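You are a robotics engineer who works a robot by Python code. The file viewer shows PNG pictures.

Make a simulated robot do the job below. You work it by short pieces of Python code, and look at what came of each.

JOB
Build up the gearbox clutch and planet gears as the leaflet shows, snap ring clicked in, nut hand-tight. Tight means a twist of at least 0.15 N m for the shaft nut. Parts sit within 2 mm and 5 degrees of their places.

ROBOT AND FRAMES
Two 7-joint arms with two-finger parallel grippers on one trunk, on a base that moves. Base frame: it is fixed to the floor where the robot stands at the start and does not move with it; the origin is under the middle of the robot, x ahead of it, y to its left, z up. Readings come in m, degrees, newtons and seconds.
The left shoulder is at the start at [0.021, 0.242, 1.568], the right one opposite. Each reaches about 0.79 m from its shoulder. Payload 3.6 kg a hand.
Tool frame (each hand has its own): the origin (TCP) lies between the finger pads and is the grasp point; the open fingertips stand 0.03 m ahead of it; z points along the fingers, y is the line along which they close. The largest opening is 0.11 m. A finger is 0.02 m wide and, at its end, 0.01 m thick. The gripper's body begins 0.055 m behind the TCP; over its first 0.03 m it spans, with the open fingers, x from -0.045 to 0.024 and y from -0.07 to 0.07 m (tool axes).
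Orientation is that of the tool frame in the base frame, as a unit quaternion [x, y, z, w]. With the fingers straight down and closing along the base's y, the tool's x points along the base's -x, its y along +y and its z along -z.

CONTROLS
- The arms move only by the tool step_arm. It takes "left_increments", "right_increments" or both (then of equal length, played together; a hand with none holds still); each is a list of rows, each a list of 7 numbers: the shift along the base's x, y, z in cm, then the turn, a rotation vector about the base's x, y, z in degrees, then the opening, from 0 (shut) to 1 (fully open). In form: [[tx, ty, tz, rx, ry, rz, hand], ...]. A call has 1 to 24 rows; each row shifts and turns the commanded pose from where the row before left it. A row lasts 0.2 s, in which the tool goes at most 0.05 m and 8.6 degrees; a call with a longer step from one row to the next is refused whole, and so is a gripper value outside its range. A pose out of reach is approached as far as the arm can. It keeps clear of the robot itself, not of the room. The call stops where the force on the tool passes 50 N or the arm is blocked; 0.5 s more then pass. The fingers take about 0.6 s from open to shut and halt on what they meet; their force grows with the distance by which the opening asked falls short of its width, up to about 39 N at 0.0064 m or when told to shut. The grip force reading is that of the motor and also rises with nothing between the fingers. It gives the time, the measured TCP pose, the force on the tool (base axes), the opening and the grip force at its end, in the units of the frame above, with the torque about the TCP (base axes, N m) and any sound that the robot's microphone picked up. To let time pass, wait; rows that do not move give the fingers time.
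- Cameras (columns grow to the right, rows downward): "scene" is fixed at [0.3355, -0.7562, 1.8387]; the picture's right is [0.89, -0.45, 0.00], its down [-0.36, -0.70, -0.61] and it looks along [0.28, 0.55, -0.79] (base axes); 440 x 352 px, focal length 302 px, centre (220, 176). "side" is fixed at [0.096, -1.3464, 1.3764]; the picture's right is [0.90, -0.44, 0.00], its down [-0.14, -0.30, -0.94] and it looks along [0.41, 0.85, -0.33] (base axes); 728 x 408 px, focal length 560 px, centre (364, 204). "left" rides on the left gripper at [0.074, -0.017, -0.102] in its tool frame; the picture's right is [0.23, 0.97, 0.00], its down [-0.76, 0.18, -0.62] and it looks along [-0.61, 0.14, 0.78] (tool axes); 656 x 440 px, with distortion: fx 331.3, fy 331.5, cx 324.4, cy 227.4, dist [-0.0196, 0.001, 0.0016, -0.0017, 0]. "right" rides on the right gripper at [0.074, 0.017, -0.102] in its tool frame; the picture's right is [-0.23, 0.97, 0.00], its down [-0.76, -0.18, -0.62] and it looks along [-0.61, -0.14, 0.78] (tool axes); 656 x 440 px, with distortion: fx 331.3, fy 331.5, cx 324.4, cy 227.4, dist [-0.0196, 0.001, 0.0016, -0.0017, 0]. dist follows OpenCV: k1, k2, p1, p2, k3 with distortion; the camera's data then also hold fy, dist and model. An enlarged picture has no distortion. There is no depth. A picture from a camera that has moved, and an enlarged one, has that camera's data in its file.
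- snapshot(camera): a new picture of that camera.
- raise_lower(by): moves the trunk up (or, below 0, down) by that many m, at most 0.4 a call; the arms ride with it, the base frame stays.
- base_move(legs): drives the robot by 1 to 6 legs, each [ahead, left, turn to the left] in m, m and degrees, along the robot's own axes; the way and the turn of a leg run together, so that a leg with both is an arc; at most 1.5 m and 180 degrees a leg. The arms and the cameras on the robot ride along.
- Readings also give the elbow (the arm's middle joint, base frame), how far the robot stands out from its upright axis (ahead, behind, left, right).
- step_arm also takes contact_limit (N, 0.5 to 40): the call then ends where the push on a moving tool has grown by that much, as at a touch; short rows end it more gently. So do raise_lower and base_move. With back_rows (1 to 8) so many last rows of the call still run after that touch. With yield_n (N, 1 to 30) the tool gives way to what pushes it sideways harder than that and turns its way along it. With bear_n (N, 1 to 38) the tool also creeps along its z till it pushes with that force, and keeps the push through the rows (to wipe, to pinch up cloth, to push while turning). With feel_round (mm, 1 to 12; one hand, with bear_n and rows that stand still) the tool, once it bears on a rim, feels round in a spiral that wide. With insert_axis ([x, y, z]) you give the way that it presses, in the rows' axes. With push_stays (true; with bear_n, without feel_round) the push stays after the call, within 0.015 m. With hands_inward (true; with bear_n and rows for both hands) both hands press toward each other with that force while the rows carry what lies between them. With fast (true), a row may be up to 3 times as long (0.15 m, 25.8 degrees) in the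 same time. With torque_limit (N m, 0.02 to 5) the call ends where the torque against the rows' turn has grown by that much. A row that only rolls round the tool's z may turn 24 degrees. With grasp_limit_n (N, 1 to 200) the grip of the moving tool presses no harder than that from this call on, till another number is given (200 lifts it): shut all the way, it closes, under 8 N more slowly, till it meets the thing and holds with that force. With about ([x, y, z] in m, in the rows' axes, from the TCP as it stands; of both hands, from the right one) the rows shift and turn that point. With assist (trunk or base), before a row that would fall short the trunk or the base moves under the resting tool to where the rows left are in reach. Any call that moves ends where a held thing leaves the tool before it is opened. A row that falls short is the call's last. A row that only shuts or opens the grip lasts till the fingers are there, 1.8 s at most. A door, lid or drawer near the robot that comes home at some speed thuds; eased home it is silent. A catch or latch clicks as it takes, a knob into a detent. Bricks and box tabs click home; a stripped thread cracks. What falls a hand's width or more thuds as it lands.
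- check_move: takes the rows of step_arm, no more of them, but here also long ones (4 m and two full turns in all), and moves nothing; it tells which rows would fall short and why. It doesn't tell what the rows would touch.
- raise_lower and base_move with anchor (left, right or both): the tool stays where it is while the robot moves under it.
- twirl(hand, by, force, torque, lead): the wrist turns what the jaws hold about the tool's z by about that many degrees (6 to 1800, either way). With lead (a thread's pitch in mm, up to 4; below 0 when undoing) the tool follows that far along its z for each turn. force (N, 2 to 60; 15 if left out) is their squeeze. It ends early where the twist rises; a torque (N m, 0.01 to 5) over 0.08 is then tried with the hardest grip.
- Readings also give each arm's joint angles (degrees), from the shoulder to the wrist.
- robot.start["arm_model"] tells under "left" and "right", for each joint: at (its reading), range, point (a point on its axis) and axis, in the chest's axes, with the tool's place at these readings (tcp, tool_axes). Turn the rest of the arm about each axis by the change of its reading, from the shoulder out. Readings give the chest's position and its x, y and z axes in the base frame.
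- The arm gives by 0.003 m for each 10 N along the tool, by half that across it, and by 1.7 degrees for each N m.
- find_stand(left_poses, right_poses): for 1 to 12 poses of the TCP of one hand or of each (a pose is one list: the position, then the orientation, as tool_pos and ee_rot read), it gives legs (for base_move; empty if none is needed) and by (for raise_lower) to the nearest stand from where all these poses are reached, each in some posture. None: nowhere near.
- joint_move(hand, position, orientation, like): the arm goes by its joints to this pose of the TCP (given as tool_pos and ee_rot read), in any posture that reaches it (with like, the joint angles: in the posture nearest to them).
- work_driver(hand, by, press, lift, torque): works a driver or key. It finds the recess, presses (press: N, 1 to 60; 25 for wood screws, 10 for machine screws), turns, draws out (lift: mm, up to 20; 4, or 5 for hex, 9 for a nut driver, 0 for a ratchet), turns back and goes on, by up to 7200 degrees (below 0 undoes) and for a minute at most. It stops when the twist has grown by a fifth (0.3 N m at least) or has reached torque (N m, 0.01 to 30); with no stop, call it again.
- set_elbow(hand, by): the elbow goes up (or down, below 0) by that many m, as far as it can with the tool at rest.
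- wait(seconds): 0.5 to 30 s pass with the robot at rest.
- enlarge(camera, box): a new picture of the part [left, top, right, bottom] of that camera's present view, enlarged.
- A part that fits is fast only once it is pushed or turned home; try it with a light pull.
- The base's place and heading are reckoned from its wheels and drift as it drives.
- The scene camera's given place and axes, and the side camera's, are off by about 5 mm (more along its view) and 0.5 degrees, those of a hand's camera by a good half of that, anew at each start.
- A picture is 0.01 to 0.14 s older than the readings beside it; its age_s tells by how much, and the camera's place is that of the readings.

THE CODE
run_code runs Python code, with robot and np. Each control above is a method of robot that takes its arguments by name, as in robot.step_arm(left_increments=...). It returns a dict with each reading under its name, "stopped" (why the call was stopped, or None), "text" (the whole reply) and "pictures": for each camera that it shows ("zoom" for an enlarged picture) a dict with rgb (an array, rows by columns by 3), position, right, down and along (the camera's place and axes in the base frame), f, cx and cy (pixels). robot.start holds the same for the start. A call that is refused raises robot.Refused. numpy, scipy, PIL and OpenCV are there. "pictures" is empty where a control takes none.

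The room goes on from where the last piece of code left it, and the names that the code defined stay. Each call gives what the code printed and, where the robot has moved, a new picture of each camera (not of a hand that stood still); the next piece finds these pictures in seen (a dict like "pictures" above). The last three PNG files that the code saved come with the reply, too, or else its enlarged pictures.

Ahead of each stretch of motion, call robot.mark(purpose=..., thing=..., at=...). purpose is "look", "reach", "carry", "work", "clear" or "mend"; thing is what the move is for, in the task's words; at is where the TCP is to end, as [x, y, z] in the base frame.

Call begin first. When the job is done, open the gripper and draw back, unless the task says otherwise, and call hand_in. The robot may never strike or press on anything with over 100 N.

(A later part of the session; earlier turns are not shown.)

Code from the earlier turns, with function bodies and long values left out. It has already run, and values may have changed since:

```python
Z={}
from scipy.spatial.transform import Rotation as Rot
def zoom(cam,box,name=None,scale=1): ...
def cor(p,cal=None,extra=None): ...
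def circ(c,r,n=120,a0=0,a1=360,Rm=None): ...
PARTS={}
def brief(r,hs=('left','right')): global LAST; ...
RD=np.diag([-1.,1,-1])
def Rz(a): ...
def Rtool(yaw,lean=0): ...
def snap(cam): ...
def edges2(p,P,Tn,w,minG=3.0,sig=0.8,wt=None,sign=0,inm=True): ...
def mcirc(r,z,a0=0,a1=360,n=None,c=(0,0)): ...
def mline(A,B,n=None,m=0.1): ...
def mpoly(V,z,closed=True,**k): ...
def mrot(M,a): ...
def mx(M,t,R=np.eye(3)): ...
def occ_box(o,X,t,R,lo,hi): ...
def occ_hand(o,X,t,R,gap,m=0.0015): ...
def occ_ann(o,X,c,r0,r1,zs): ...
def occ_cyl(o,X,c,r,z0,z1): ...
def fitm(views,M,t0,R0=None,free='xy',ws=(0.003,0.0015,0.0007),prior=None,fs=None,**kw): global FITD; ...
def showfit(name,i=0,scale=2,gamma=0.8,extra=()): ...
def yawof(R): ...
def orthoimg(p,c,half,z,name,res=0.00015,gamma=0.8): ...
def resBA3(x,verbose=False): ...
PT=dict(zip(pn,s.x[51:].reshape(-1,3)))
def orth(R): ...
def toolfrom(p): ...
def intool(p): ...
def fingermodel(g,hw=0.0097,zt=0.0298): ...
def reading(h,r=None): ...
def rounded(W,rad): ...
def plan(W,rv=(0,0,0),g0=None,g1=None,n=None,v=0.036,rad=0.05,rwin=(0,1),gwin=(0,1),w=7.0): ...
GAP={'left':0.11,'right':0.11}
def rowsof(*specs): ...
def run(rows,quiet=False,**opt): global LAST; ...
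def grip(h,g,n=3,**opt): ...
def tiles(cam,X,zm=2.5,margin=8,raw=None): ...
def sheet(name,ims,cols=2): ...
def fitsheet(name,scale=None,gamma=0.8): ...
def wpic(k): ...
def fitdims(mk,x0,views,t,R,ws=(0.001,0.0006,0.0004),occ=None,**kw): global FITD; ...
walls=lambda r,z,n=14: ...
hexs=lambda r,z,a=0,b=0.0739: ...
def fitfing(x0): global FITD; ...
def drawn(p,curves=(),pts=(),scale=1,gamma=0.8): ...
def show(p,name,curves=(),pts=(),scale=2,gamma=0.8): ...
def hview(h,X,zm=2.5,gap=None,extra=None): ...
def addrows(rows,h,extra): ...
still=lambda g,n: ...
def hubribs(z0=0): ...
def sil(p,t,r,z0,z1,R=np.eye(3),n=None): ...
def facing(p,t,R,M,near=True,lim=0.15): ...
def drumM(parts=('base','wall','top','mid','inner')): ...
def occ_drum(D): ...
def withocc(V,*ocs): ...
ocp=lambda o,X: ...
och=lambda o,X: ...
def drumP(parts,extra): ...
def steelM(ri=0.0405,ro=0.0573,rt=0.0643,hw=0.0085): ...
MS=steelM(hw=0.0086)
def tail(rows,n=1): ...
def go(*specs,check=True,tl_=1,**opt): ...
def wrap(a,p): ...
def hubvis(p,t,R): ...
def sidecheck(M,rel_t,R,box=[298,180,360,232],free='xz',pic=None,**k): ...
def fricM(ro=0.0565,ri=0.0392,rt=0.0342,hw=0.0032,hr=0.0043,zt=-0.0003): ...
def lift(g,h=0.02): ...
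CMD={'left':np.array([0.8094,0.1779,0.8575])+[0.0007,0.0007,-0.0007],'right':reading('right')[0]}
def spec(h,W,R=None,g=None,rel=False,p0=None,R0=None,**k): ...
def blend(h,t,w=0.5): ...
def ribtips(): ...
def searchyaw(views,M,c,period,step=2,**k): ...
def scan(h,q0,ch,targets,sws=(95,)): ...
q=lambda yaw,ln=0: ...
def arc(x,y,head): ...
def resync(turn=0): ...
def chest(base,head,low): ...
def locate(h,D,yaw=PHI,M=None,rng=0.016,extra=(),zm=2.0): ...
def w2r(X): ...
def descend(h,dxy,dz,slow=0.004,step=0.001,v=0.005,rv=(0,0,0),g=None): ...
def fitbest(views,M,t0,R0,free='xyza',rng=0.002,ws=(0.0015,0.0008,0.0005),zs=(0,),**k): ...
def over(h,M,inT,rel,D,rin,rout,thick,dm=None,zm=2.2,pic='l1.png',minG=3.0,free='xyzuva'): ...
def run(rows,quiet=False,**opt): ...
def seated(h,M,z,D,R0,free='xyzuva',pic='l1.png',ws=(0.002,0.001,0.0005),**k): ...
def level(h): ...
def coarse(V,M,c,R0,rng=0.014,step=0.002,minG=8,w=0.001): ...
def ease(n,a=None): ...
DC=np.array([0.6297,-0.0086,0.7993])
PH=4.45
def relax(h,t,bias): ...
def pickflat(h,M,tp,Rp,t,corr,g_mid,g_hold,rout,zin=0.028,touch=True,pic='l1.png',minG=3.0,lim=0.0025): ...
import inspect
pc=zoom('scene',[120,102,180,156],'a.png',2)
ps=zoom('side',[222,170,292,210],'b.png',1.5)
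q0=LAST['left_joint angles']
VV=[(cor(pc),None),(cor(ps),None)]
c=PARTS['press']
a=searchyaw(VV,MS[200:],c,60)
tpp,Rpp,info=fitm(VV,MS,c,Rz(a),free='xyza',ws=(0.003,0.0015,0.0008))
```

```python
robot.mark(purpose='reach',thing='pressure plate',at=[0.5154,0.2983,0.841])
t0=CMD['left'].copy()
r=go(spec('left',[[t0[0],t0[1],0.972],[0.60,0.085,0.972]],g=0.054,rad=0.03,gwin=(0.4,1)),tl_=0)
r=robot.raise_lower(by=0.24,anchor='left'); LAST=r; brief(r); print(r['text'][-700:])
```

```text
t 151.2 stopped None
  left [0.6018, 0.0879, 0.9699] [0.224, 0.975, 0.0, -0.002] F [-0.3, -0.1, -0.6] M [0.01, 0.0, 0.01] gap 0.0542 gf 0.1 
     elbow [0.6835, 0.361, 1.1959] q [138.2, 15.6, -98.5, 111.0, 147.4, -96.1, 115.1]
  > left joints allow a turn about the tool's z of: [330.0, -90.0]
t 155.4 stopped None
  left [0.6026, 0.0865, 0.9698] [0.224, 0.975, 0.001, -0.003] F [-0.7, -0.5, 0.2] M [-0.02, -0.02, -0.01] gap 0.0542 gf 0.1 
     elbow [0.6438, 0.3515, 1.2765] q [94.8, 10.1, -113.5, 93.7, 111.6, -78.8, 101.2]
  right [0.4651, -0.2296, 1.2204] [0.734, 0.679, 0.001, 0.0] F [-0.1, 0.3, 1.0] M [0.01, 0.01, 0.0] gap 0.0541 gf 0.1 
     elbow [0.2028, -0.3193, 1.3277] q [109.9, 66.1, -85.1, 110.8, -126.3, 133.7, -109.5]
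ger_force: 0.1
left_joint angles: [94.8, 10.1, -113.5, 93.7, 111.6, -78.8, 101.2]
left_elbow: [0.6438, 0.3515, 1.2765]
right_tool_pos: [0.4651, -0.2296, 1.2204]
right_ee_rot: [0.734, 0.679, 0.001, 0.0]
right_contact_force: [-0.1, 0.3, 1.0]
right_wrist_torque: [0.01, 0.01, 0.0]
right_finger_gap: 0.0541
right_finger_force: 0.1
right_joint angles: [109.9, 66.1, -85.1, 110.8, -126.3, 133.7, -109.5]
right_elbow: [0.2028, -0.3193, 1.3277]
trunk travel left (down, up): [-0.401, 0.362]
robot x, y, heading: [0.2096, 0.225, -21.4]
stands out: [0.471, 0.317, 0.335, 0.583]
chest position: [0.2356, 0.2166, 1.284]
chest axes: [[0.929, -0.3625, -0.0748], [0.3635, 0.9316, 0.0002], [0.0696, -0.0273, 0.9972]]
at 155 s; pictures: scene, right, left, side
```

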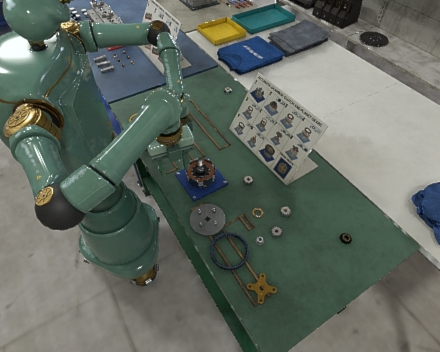

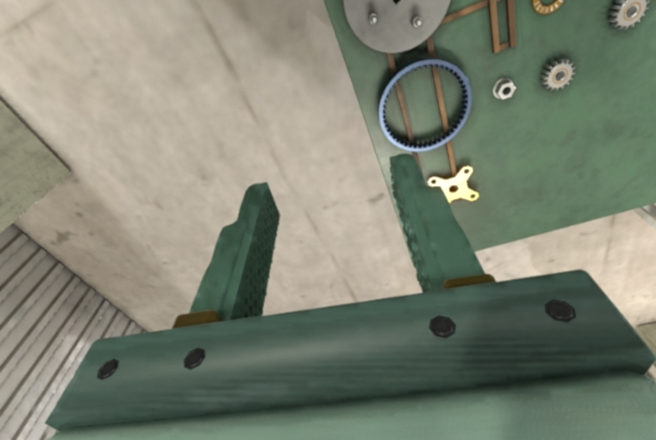

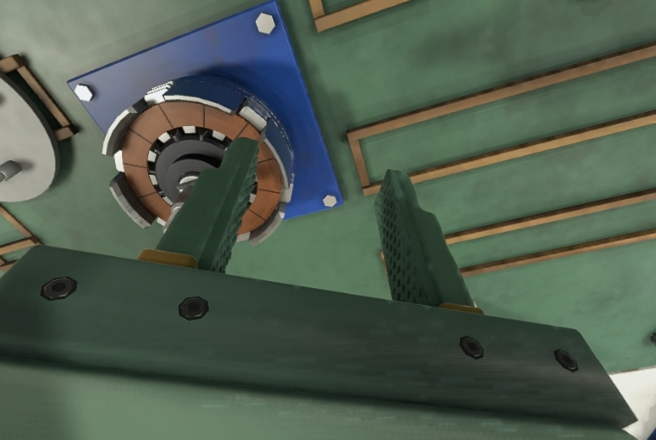

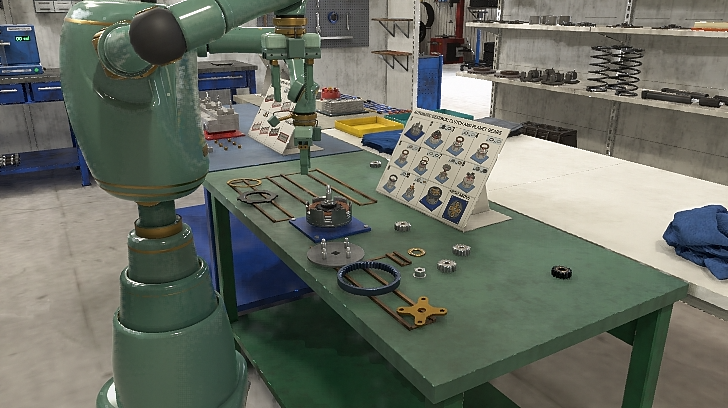

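```python
resync()
V,t,R=hview('left',circ(DC+[0,0,0.05],0.11),2.0)
td,Rd,info=fitbest(withocc(V,occ_drum(DC)),drumM(('base','wall','mid','top')),DC,Rz(PH)); print('drum',td,yawof(Rd),info)
c=w2r(tpp)
r=go(spec('left',[[c[0]+0.01,c[1]-0.025,0.90],[c[0],c[1],0.862]],R=Rtool(-25.5),rad=0.04))
V,t,R=hview('left',circ(c,0.068),2.0)
c2=coarse(V,MS[::4],c,Rz(50.4),rng=0.006)
tp,Rp,info=fitm(V,MS,c2,Rz(50.4),free='xyzuva',ws=(0.002,0.0012,0.0007),minG=3); print(tp,yawof(Rp),info,'tool',t,CMD['left'],'in tool',R.T@(tp-t)); fitsheet('l1.png',gamma=0.6)
```

```text
drum [ 0.6292 -0.009   0.8008] 4.300152250736073 {'n': 574, 'found': 413, 'inl': 334, 'rms': 0.124, 'd': array([-0.49, -0.41,  1.52]), 'sd': array([0.03, 0.03, 0.07, 0.03])}
t 158.0 stopped None
  left [0.5126, 0.2965, 0.8615] [0.221, 0.975, 0.0, -0.001] F [0.3, -1.3, -0.3] M [-0.02, 0.0, 0.0] gap 0.0542 gf 0.0 
     elbow [0.6318, 0.5188, 1.1998] q [78.2, 39.7, -127.0, 126.8, 68.8, -74.5, 118.3]
  > left joints allow a turn about the tool's z of: [300.0, -60.0]
[0.5151 0.2982 0.8124] 50.51336891850457 {'n': 582, 'found': 378, 'inl': 312, 'rms': 0.092, 'd': array([-0.24, -0.04, -0.72,  0.05, -0.16,  0.11]), 'sd': array([0.03, 0.03, 0.08, 0.12, 0.12, 0.07])} tool [0.5115 0.2975 0.8608] [0.5154 0.2983 0.862 ] in tool [-0.0031  0.0021  0.0485]
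at 158 s; pictures: scene, left, side, l1.png
```

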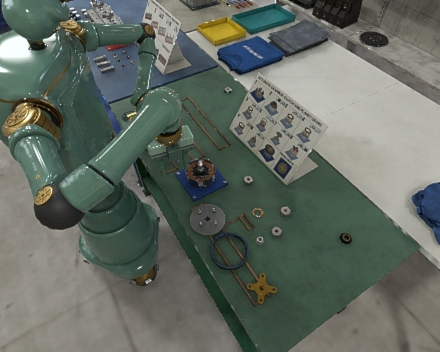

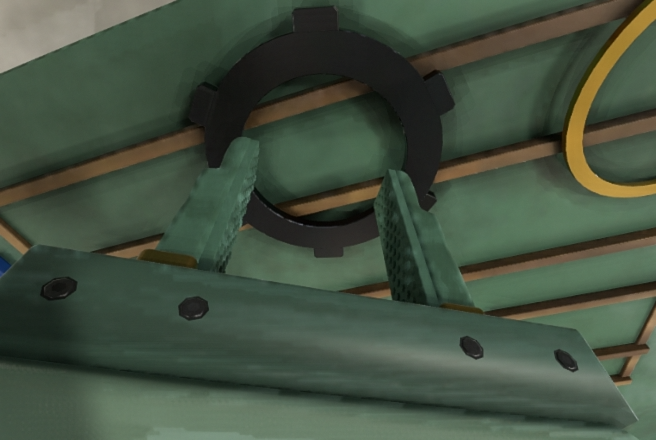

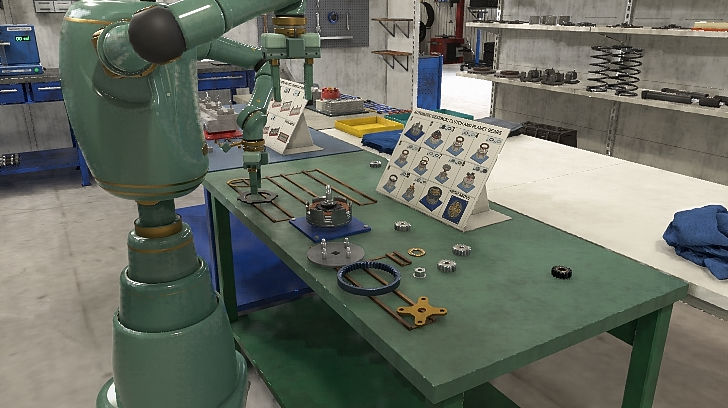

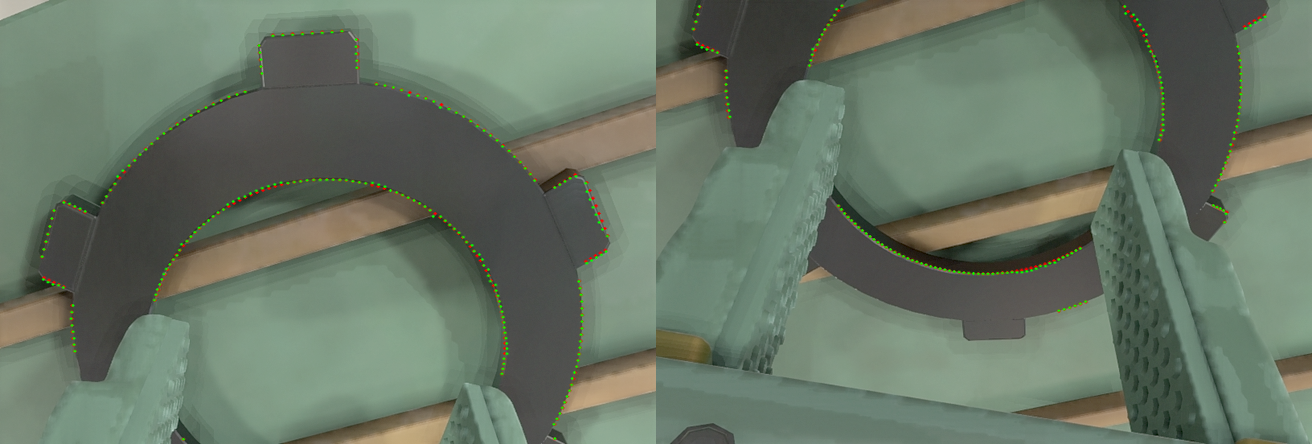

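```python
res=pickflat('left',MS,tp,Rp,t,(0.0018,0.0003),0.0605,0.0645,0.0645,zin=0.0272,touch=False)
```

```text
t 159.0 stopped None
  left [0.5161, 0.2986, 0.8413] [0.221, 0.975, 0.0, -0.001] F [-0.2, -0.2, 0.5] M [0.01, 0.0, 0.02] gap 0.0542 gf 0.2 
     elbow [0.6262, 0.5179, 1.1889] q [75.5, 39.1, -127.1, 123.0, 66.4, -72.2, 116.4]
  > left joints allow a turn about the tool's z of: [300.0, -60.0]
before grip [0.5154 0.2977 0.8127] 50.51336891850457 86 117 tool -25.398609985361194 in tool [-0.0006 -0.0003  0.0278]
t 161.5 stopped None
  left [0.5165, 0.2989, 0.8594] [0.221, 0.975, 0.0, -0.002] F [-0.5, -0.1, -2.7] M [0.03, -0.01, 0.01] gap 0.0614 gf 0.2 
     elbow [0.6261, 0.5206, 1.2011] q [78.2, 40.2, -126.7, 126.2, 69.2, -74.2, 117.0]
  > left joints allow a turn about the tool's z of: [300.0, -60.0]
held [0.5161 0.2979 0.8322] 50.21658879206259 {'n': 468, 'found': 322, 'inl': 305, 'rms': 0.089, 'd': array([ 0.42, -0.1 , -0.33, -0.33, -0.07, -0.3 ]), 'sd': array([0.03, 0.03, 0.07, 0.12, 0.14, 0.08])} tool [0.5157 0.298  0.8603] -25.456960528115697 in tool [-0.0004  0.0001  0.0282]
at 162 s; pictures: scene, left, side, l1.png
```

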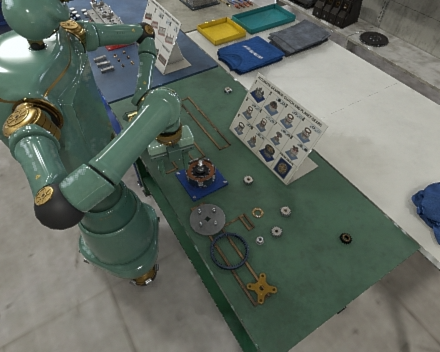

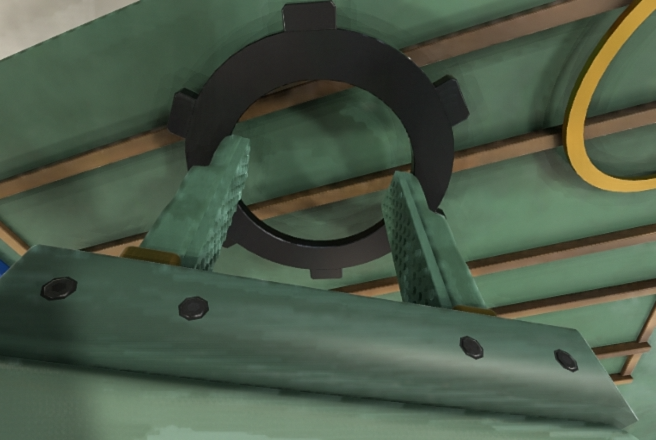

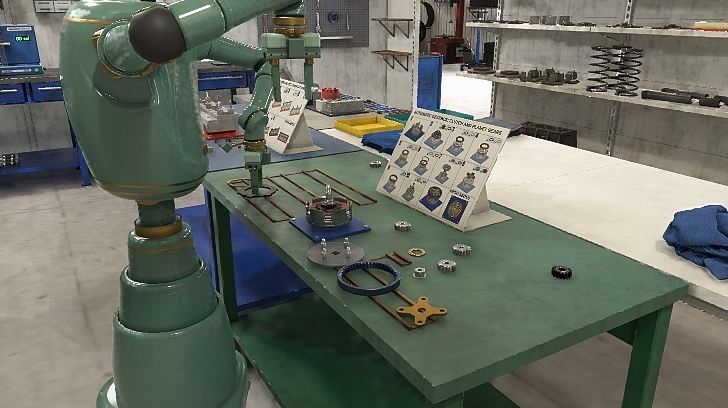

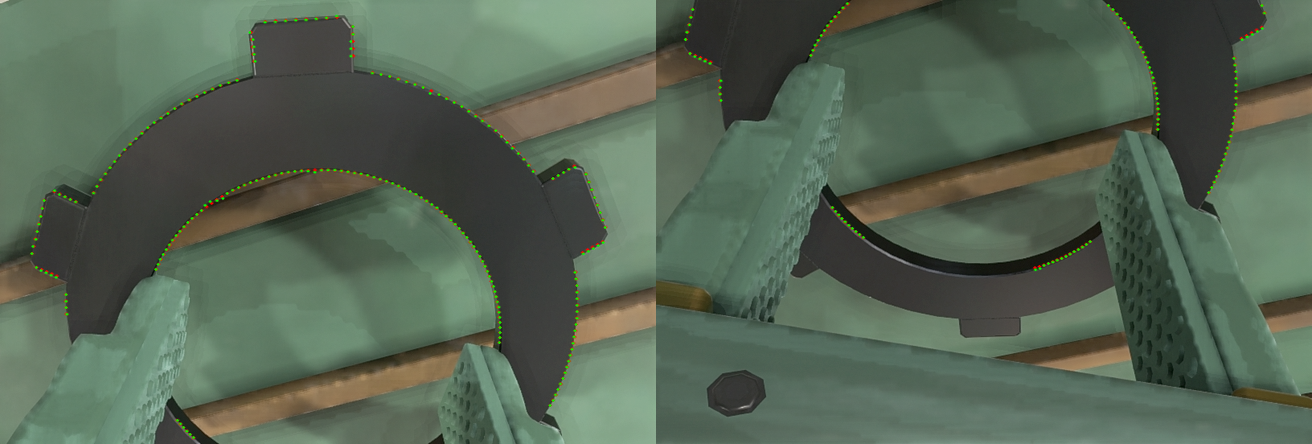

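```python
tp,Rp,t,R=res; inT=R.T@(tp-t); rel=yawof(Rp)-yawof(R@RD); print(inT,rel)
yaw=PH+60-0.1-rel; Rg=Rtool(yaw); tgt=np.array([DC[0]-0.0008,DC[1]-0.0003,0.7995+0.083])-Rg@inT; print(yaw,tgt)
robot.mark(purpose='carry',thing='pressure plate',at=[float(tgt[0]),float(tgt[1]),0.894])
t0=CMD['left']
r=go(spec('left',[[t0[0]+0.015,t0[1]-0.04,0.93],[0.5*(t0[0]+tgt[0]),0.13,0.972],[tgt[0],tgt[1],0.972],tgt],R=Rg,rad=0.022,rwin=(0,0.7)))
tp,Rp,td,Rd,V,t,R=over('left',MS,inT,rel,DC,0.0405,0.0575,0.006); print(t,CMD['left'])
```

```text
[-0.0004  0.0001  0.0282] 75.67354932017828
-11.323549320178273 [ 0.6285 -0.0089  0.9107]
t 165.0 stopped None
  left [0.625, -0.0095, 0.9098] [0.098, 0.995, -0.001, -0.002] F [-0.6, -1.0, -3.8] M [0.0, 0.02, 0.01] gap 0.0614 gf 0.1 
     elbow [0.584, 0.2591, 1.2046] q [80.2, -8.7, -107.8, 55.1, 111.0, -82.0, 100.0]
  > left joints allow a turn about the tool's z of: [270.0, -90.0]
part [ 0.6249 -0.0102  0.8814] yaw 64.71 tilt [-0.23  0.21] 200 249 in tool [-0.0005  0.0001  0.0283]
drum [ 0.6291 -0.0098  0.7989] yaw 4.11 {'n': 940, 'found': 129, 'inl': 126, 'rms': 0.09, 'd': array([-0.56, -1.17, -0.38]), 'sd': array([0.04, 0.05, 0.08, 0.09])}
part - drum [-4.22 -0.47 82.48] yaw diff 60.60
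[ 0.6245 -0.0102  0.9097] [ 0.6285 -0.0089  0.9107]
at 165 s; pictures: scene, left, side, l1.png
```

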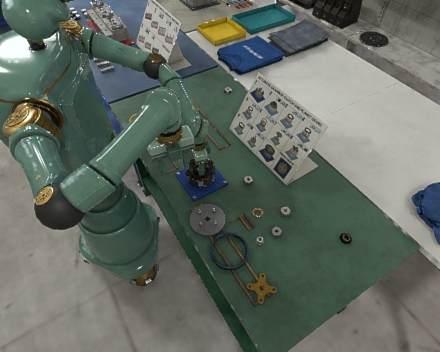

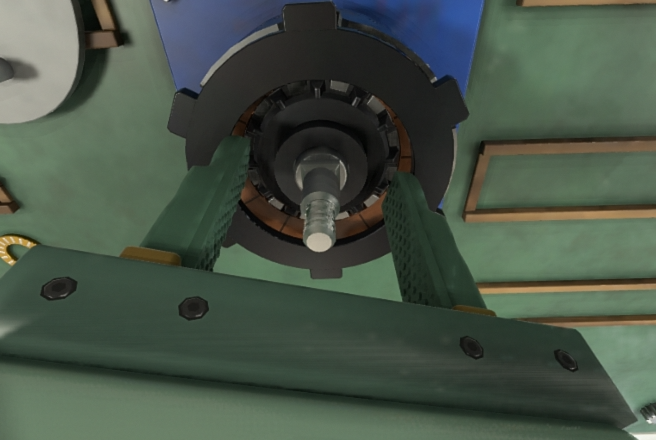

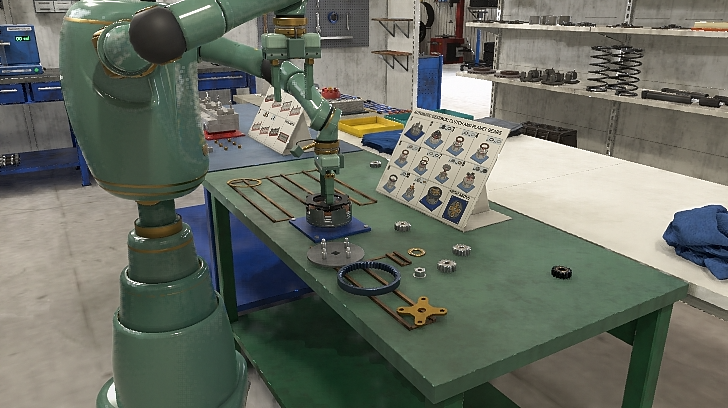

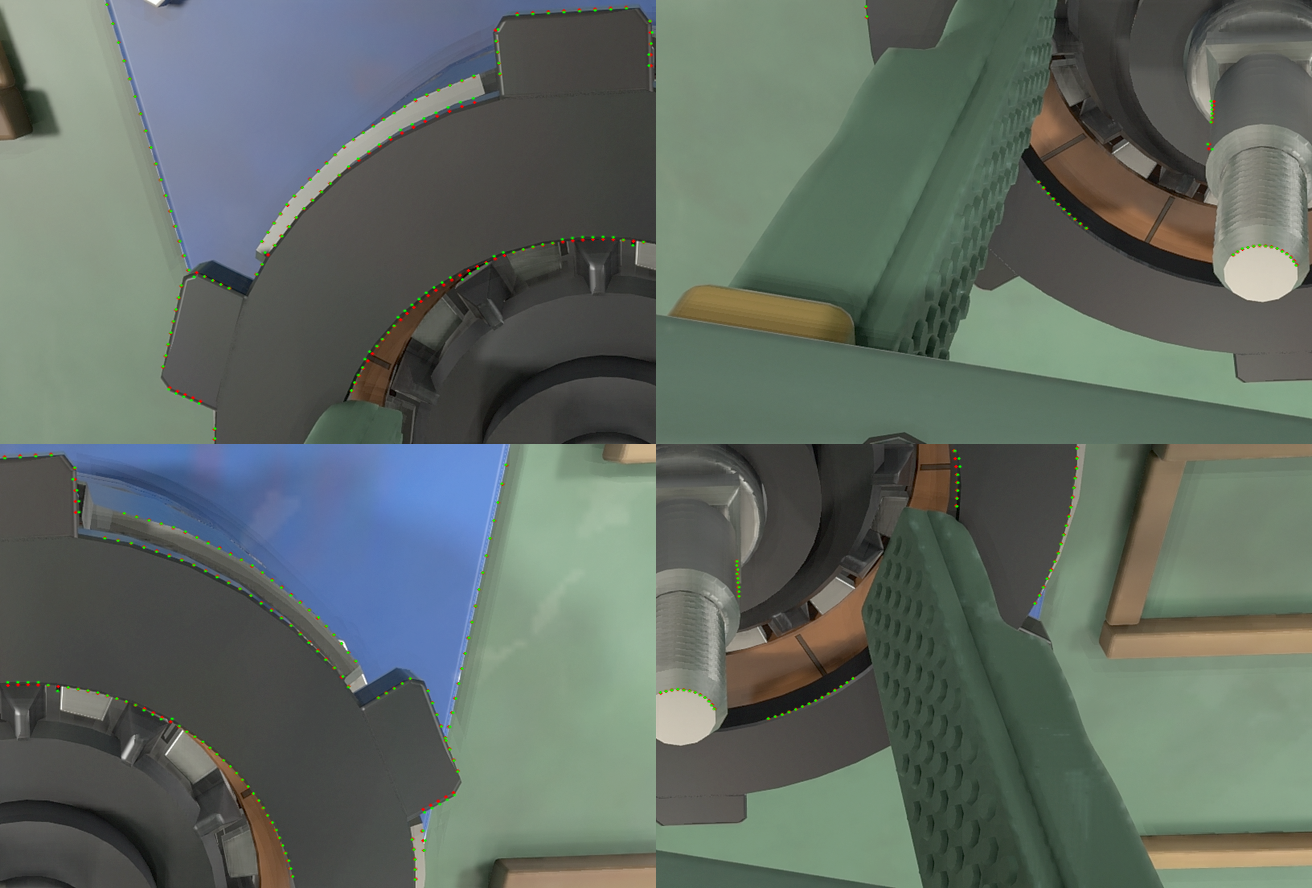

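```python
g=GAP['left']
r=run({'left_increments':[[0.06,0.0,-0.15,0,0,-0.15,g/0.11],[0.06,0,-0.15,0,0,-0.15,g/0.11],[0.02,0,-0.1,0,0,0,g/0.11]]+still(g,1)})
tp,Rp,td,Rd,V,t,R=over('left',MS,inT,rel,DC,0.0405,0.0575,0.006,pic=None); print(t,CMD['left'])
```

```text
t 166.1 stopped None
  left [0.6295, -0.0089, 0.907] [0.102, 0.995, -0.001, -0.002] F [-0.5, 0.1, -3.1] M [-0.02, 0.01, 0.0] gap 0.0614 gf 0.0 
     elbow [0.5856, 0.2584, 1.2005] q [79.6, -8.9, -107.7, 53.9, 110.7, -81.8, 98.5]
  > left joints allow a turn about the tool's z of: [270.0, -90.0]
part [ 0.6284 -0.0082  0.877 ] yaw 63.97 tilt [-0.36 -0.21] 204 242 in tool [-0.0003 -0.0002  0.0283]
drum [ 0.6295 -0.0082  0.7986] yaw 4.10 {'n': 1032, 'found': 152, 'inl': 151, 'rms': 0.1, 'd': array([-0.23,  0.36, -0.74]), 'sd': array([0.04, 0.04, 0.07, 0.09])}
part - drum [-1.05  0.02 78.48] yaw diff 59.86
[ 0.6283 -0.0079  0.9053] [ 0.6299 -0.0089  0.9067]
at 166 s; pictures: scene, left, side, 451_zoom.png, 452_zoom.png, 453_zoom.png
```

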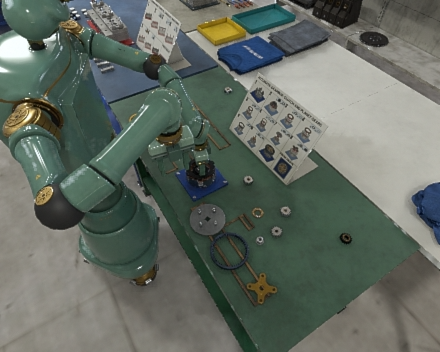

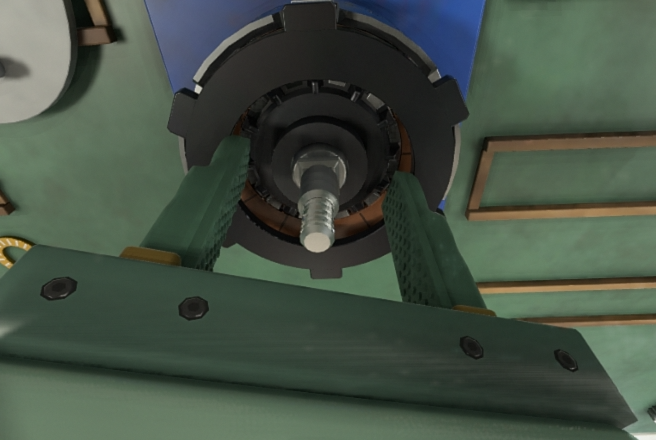

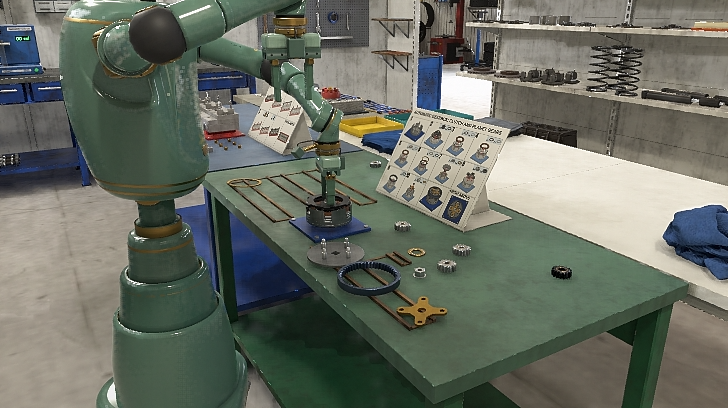

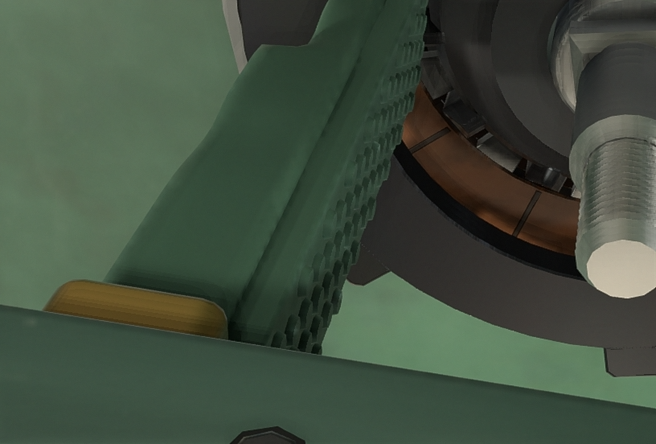

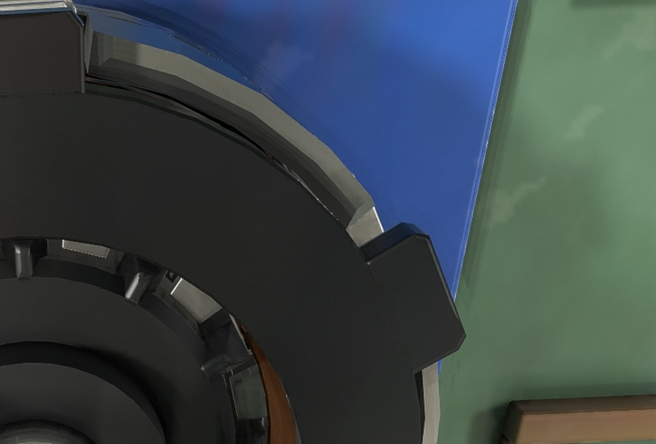

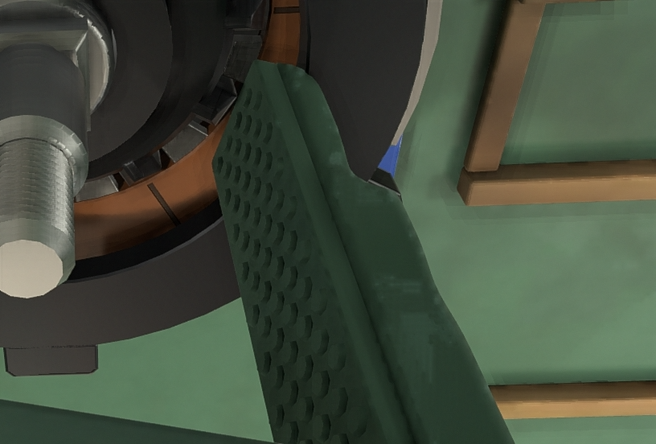

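```python
r=run(descend('left',(0.0004,0),-0.0122,slow=0.008,step=0.0015,v=0.002,rv=(0,0,0.1)),contact_limit=5)
tp,Rp,td,Rd,V,t,R=over('left',MS,inT,rel,DC,0.0405,0.0575,0.006); print(t,CMD['left'])
```

```text
t 168.2 stopped None
  left [0.6281, -0.0085, 0.8935] [0.102, 0.995, -0.001, -0.003] F [0.3, -0.1, -2.8] M [0.02, 0.02, -0.01] gap 0.0614 gf 0.0 
     elbow [0.5795, 0.2541, 1.1912] q [77.8, -9.8, -107.8, 51.2, 109.6, -80.8, 96.8]
  > left joints allow a turn about the tool's z of: [270.0, -80.0]
part [ 0.629  -0.0093  0.8646] yaw 63.97 tilt [-0.62  0.3 ] 198 241 in tool [-0.0006  0.      0.0286]
drum [ 0.6294 -0.0091  0.7993] yaw 4.21 {'n': 988, 'found': 141, 'inl': 140, 'rms': 0.116, 'd': array([-0.27, -0.49, -0.03]), 'sd': array([0.04, 0.04, 0.1 , 0.11])}
part - drum [-0.44 -0.17 65.28] yaw diff 59.76
[ 0.6285 -0.0091  0.8932] [ 0.6303 -0.0089  0.8945]
at 168 s; pictures: scene, left, side, l1.png
```

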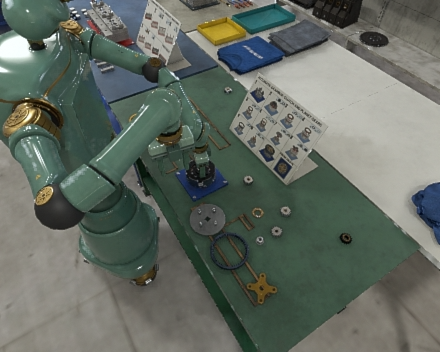

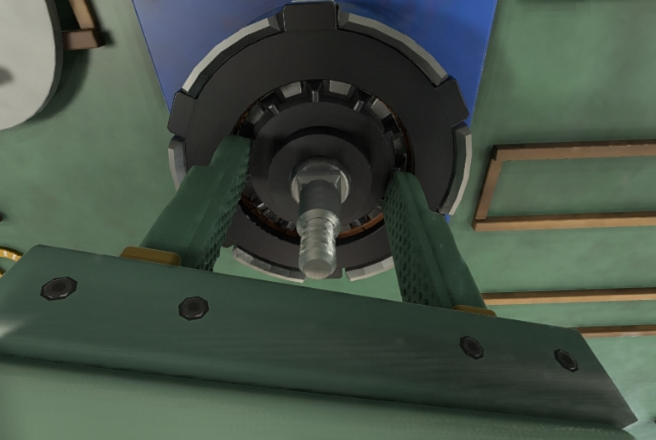

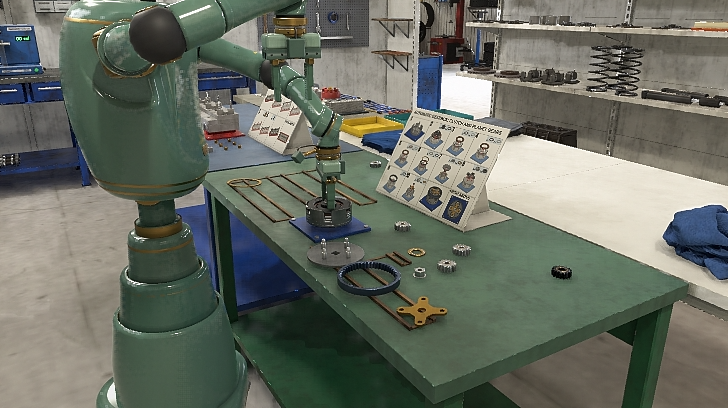

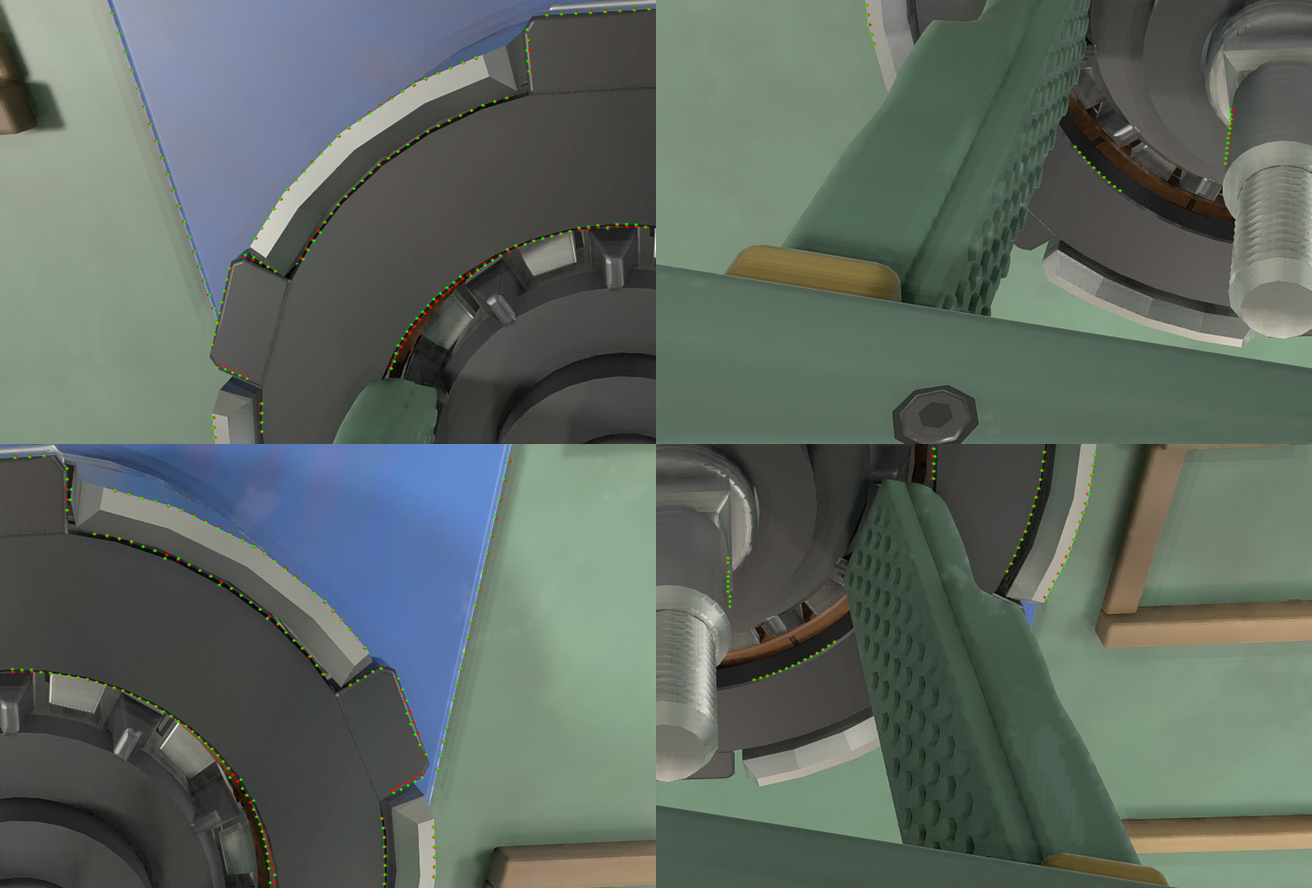

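```python
r=grip('left',0.055,3)
td2,tp,Rp,V=seated('left',MS,0.062,td,Rz(PH),minG=3)
zoom('side',[298,195,360,235],'s.png',1)
ps=zoom('side',[222,170,292,210],'b.png',1.5)
DCMD=np.array([0.6303,-0.0087,0.8008])
```

```text
t 169.2 stopped None
  left [0.6298, -0.0094, 0.8951] [0.102, 0.995, -0.001, -0.003] F [0.1, 0.0, 0.5] M [-0.01, 0.02, -0.02] gap 0.0546 gf 0.2 
     elbow [0.5795, 0.2574, 1.19] q [77.9, -9.7, -107.8, 51.4, 109.7, -81.0, 96.9]
  > left joints allow a turn about the tool's z of: [270.0, -80.0]
drum [ 0.6288 -0.0085  0.7996] 3.0986424628986837 {'n': 504, 'found': 198, 'inl': 191, 'rms': 0.101, 'd': array([-0.59,  0.62,  0.34]), 'sd': array([0.04, 0.03, 0.07, 0.15])}
part - drum [-0.6  -0.7  62.23] yaw 0.83 {'n': 292, 'found': 220, 'inl': 208, 'rms': 0.108, 'd': array([-0.6 , -0.7 ,  0.23,  0.43, -0.92, -0.52]), 'sd': array([0.04, 0.04, 0.12, 0.15, 0.2 , 0.17])}
at 169 s; pictures: scene, left, side, l1.png, s.png, b.png
```

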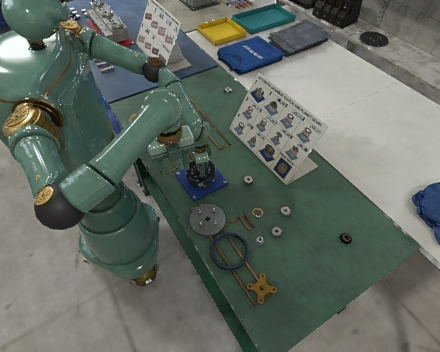

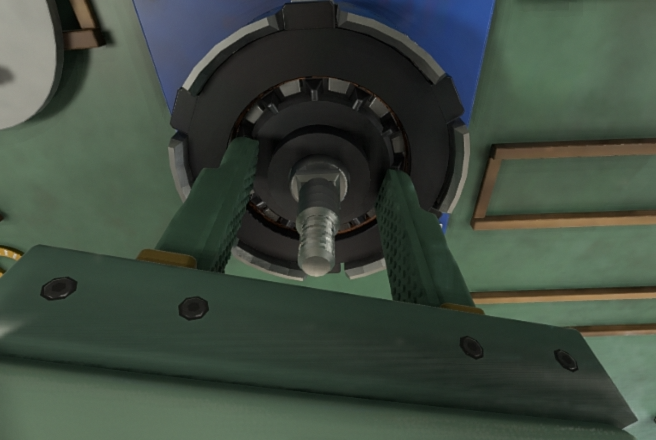

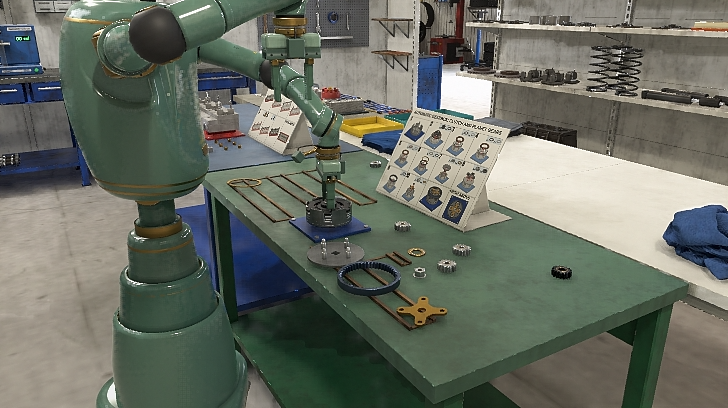

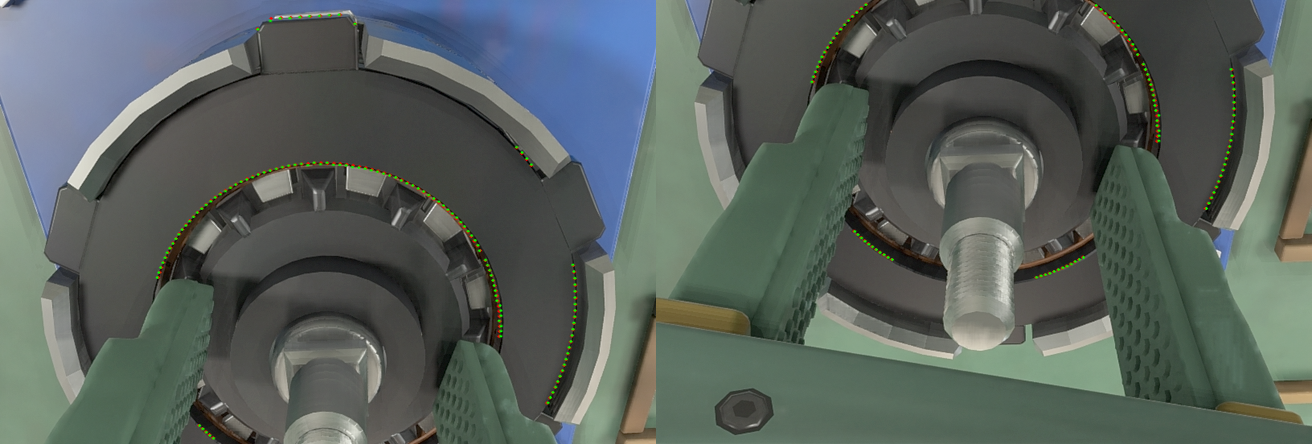

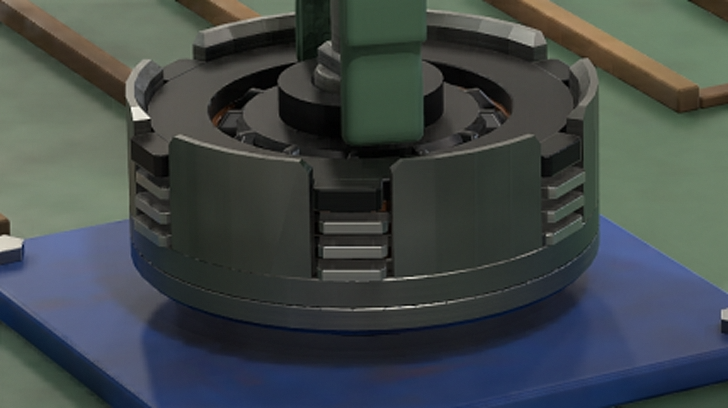

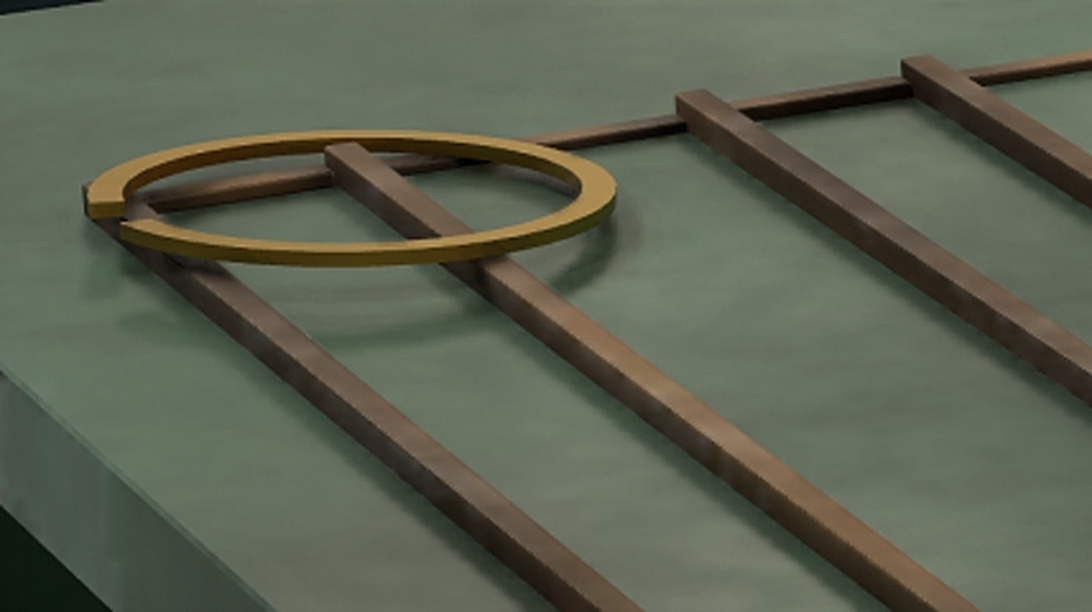

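```python
def snapM(ri=0.0485,ro=0.0565,ga=9.5):
    return np.vstack([mcirc(ri,0,-180+ga,180-ga,200),mcirc(ro,0,-180+ga,180-ga,220)]+[mline([ri*np.cos(np.radians(s*(180-ga))),ri*np.sin(np.radians(s*(180-ga))),0],[ro*np.cos(np.radians(s*(180-ga))),ro*np.sin(np.radians(s*(180-ga))),0],n=8,m=0.15) for s in(1,-1)])
VV=[(cor(pc),None),(cor(ps),None)]
best=None
for z in(0.809,0.811,0.813,0.815):
  for u in(-3,0,3):
   for v in(-3,0,3):
    c=np.array([0.5196,0.4717,0.812]); o=np.array(cor(pc)['position']); c=o+(c-o)*(z-o[2])/(c[2]-o[2])
    try: t_,R_,info=fitm(VV,snapM(),c,Rot.from_rotvec(np.radians([u,v,0])).as_matrix()@Rz(2),free='xyzuva',ws=(0.002,0.0012,0.0008),minG=6)
    except Exception as e: continue
    if best is None or info['inl']>best[2]['inl']: best=(t_,R_,info)
tsn,Rsn,info=fitm(VV,snapM(),best[0],best[1],free='xyzuva',ws=(0.001,0.0008),minG=6); print(tsn,yawof(Rsn),np.degrees(Rsn[:2,2]),info)
x=fitdims(lambda x:snapM(x[0],x[1]),[0.0485,0.0565],VV,tsn,Rsn,minG=6); print(x)
show(VV[1][0],'b.png',pts=mx(snapM(*x[0]),tsn,Rsn)[::3,:3],scale=2) if False else fitsheet('a.png')
print(w2r(tsn))
```

```text
[0.5202 0.4683 0.8131] 4.829139910020836 [3.3269 2.0573] {'n': 872, 'found': 774, 'inl': 566, 'rms': 0.148, 'd': array([-0.  , -0.  , -0.01, -0.01, -0.01,  0.  ]), 'sd': array([0.04, 0.1 , 0.05, 0.04, 0.05, 0.18])}
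(array([0.0487, 0.0565]), 757, 593, 0.132)
[0.519  0.4698 0.8099]
at 169 s; pictures: a.png
```

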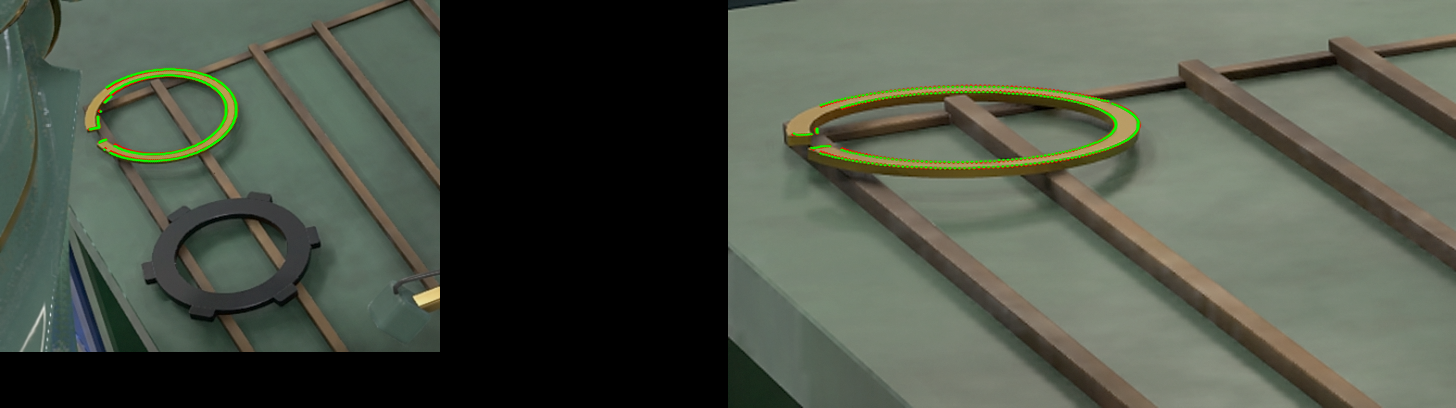

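```python
c=np.array([0.519,0.471,0.810])
robot.mark(purpose='reach',thing='snap ring',at=[0.519,0.471,0.838])
t0=CMD['left']
sp=spec('left',[[t0[0],t0[1],0.968],[0.60,0.12,0.968],[c[0]+0.015,c[1]-0.04,0.89],[c[0]+0.001,c[1],0.860]],R=Rtool(12),g=0.070,rad=0.03,gwin=(0.2,0.8),rwin=(0.15,0.9))
rows=rowsof(sp); print(len(rows['left_increments'])); print(robot.check_move(**{k:[[float(a) for a in r] for r in v] for k,v in rows.items()})['text'])
```

```text
22
every row is in reach
at 169 s; pictures: scene, side
```

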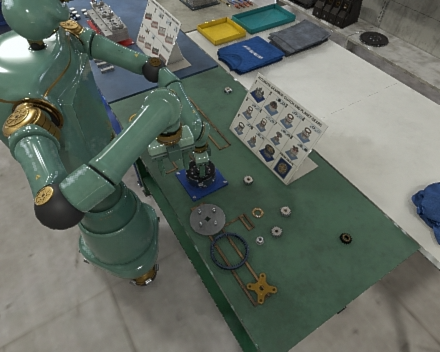

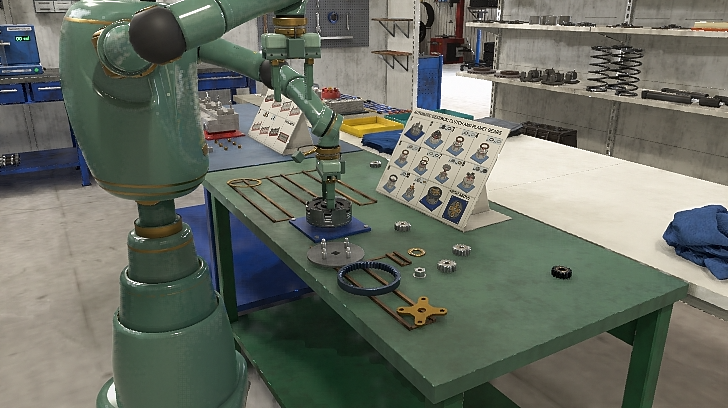

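```python
r=go(sp)
MSN=snapM(0.0487,0.0565)
V,t,R=hview('left',circ(c,0.066),2.0)
c2=coarse(V,MSN[::4],c,Rsn,rng=0.006)
tp,Rp,info=fitm(V,MSN,c2,Rsn,free='xyzuva',ws=(0.002,0.0012,0.0007),minG=6); print(tp,yawof(Rp),np.degrees(Rp[:2,2]),info,'tool',t,CMD['left'],'in tool',R.T@(tp-t)); fitsheet('l1.png',gamma=0.8)
```

```text
t 174.1 stopped None
  left [0.5174, 0.4708, 0.862] [-0.105, 0.994, -0.001, -0.001] F [-0.5, -0.5, 0.9] M [0.01, -0.01, -0.01] gap 0.0696 gf 0.1 
     elbow [0.5144, 0.6951, 1.2367] q [69.8, 79.1, -125.5, 132.2, 55.9, -63.4, 122.7]
  > left joints allow a turn about the tool's z of: [300.0, -50.0]
[0.5187 0.4695 0.8126] 5.671834800728098 [2.755  2.3537] {'n': 638, 'found': 395, 'inl': 254, 'rms': 0.105, 'd': array([-0.27,  0.51,  2.58, -0.25, -0.54,  0.86]), 'sd': array([0.04, 0.04, 0.09, 0.15, 0.13, 0.1 ])} tool [0.5188 0.4706 0.8608] [0.52  0.471 0.86 ] in tool [ 0.0003 -0.001   0.0483]
at 174 s; pictures: scene, left, side, l1.png
```

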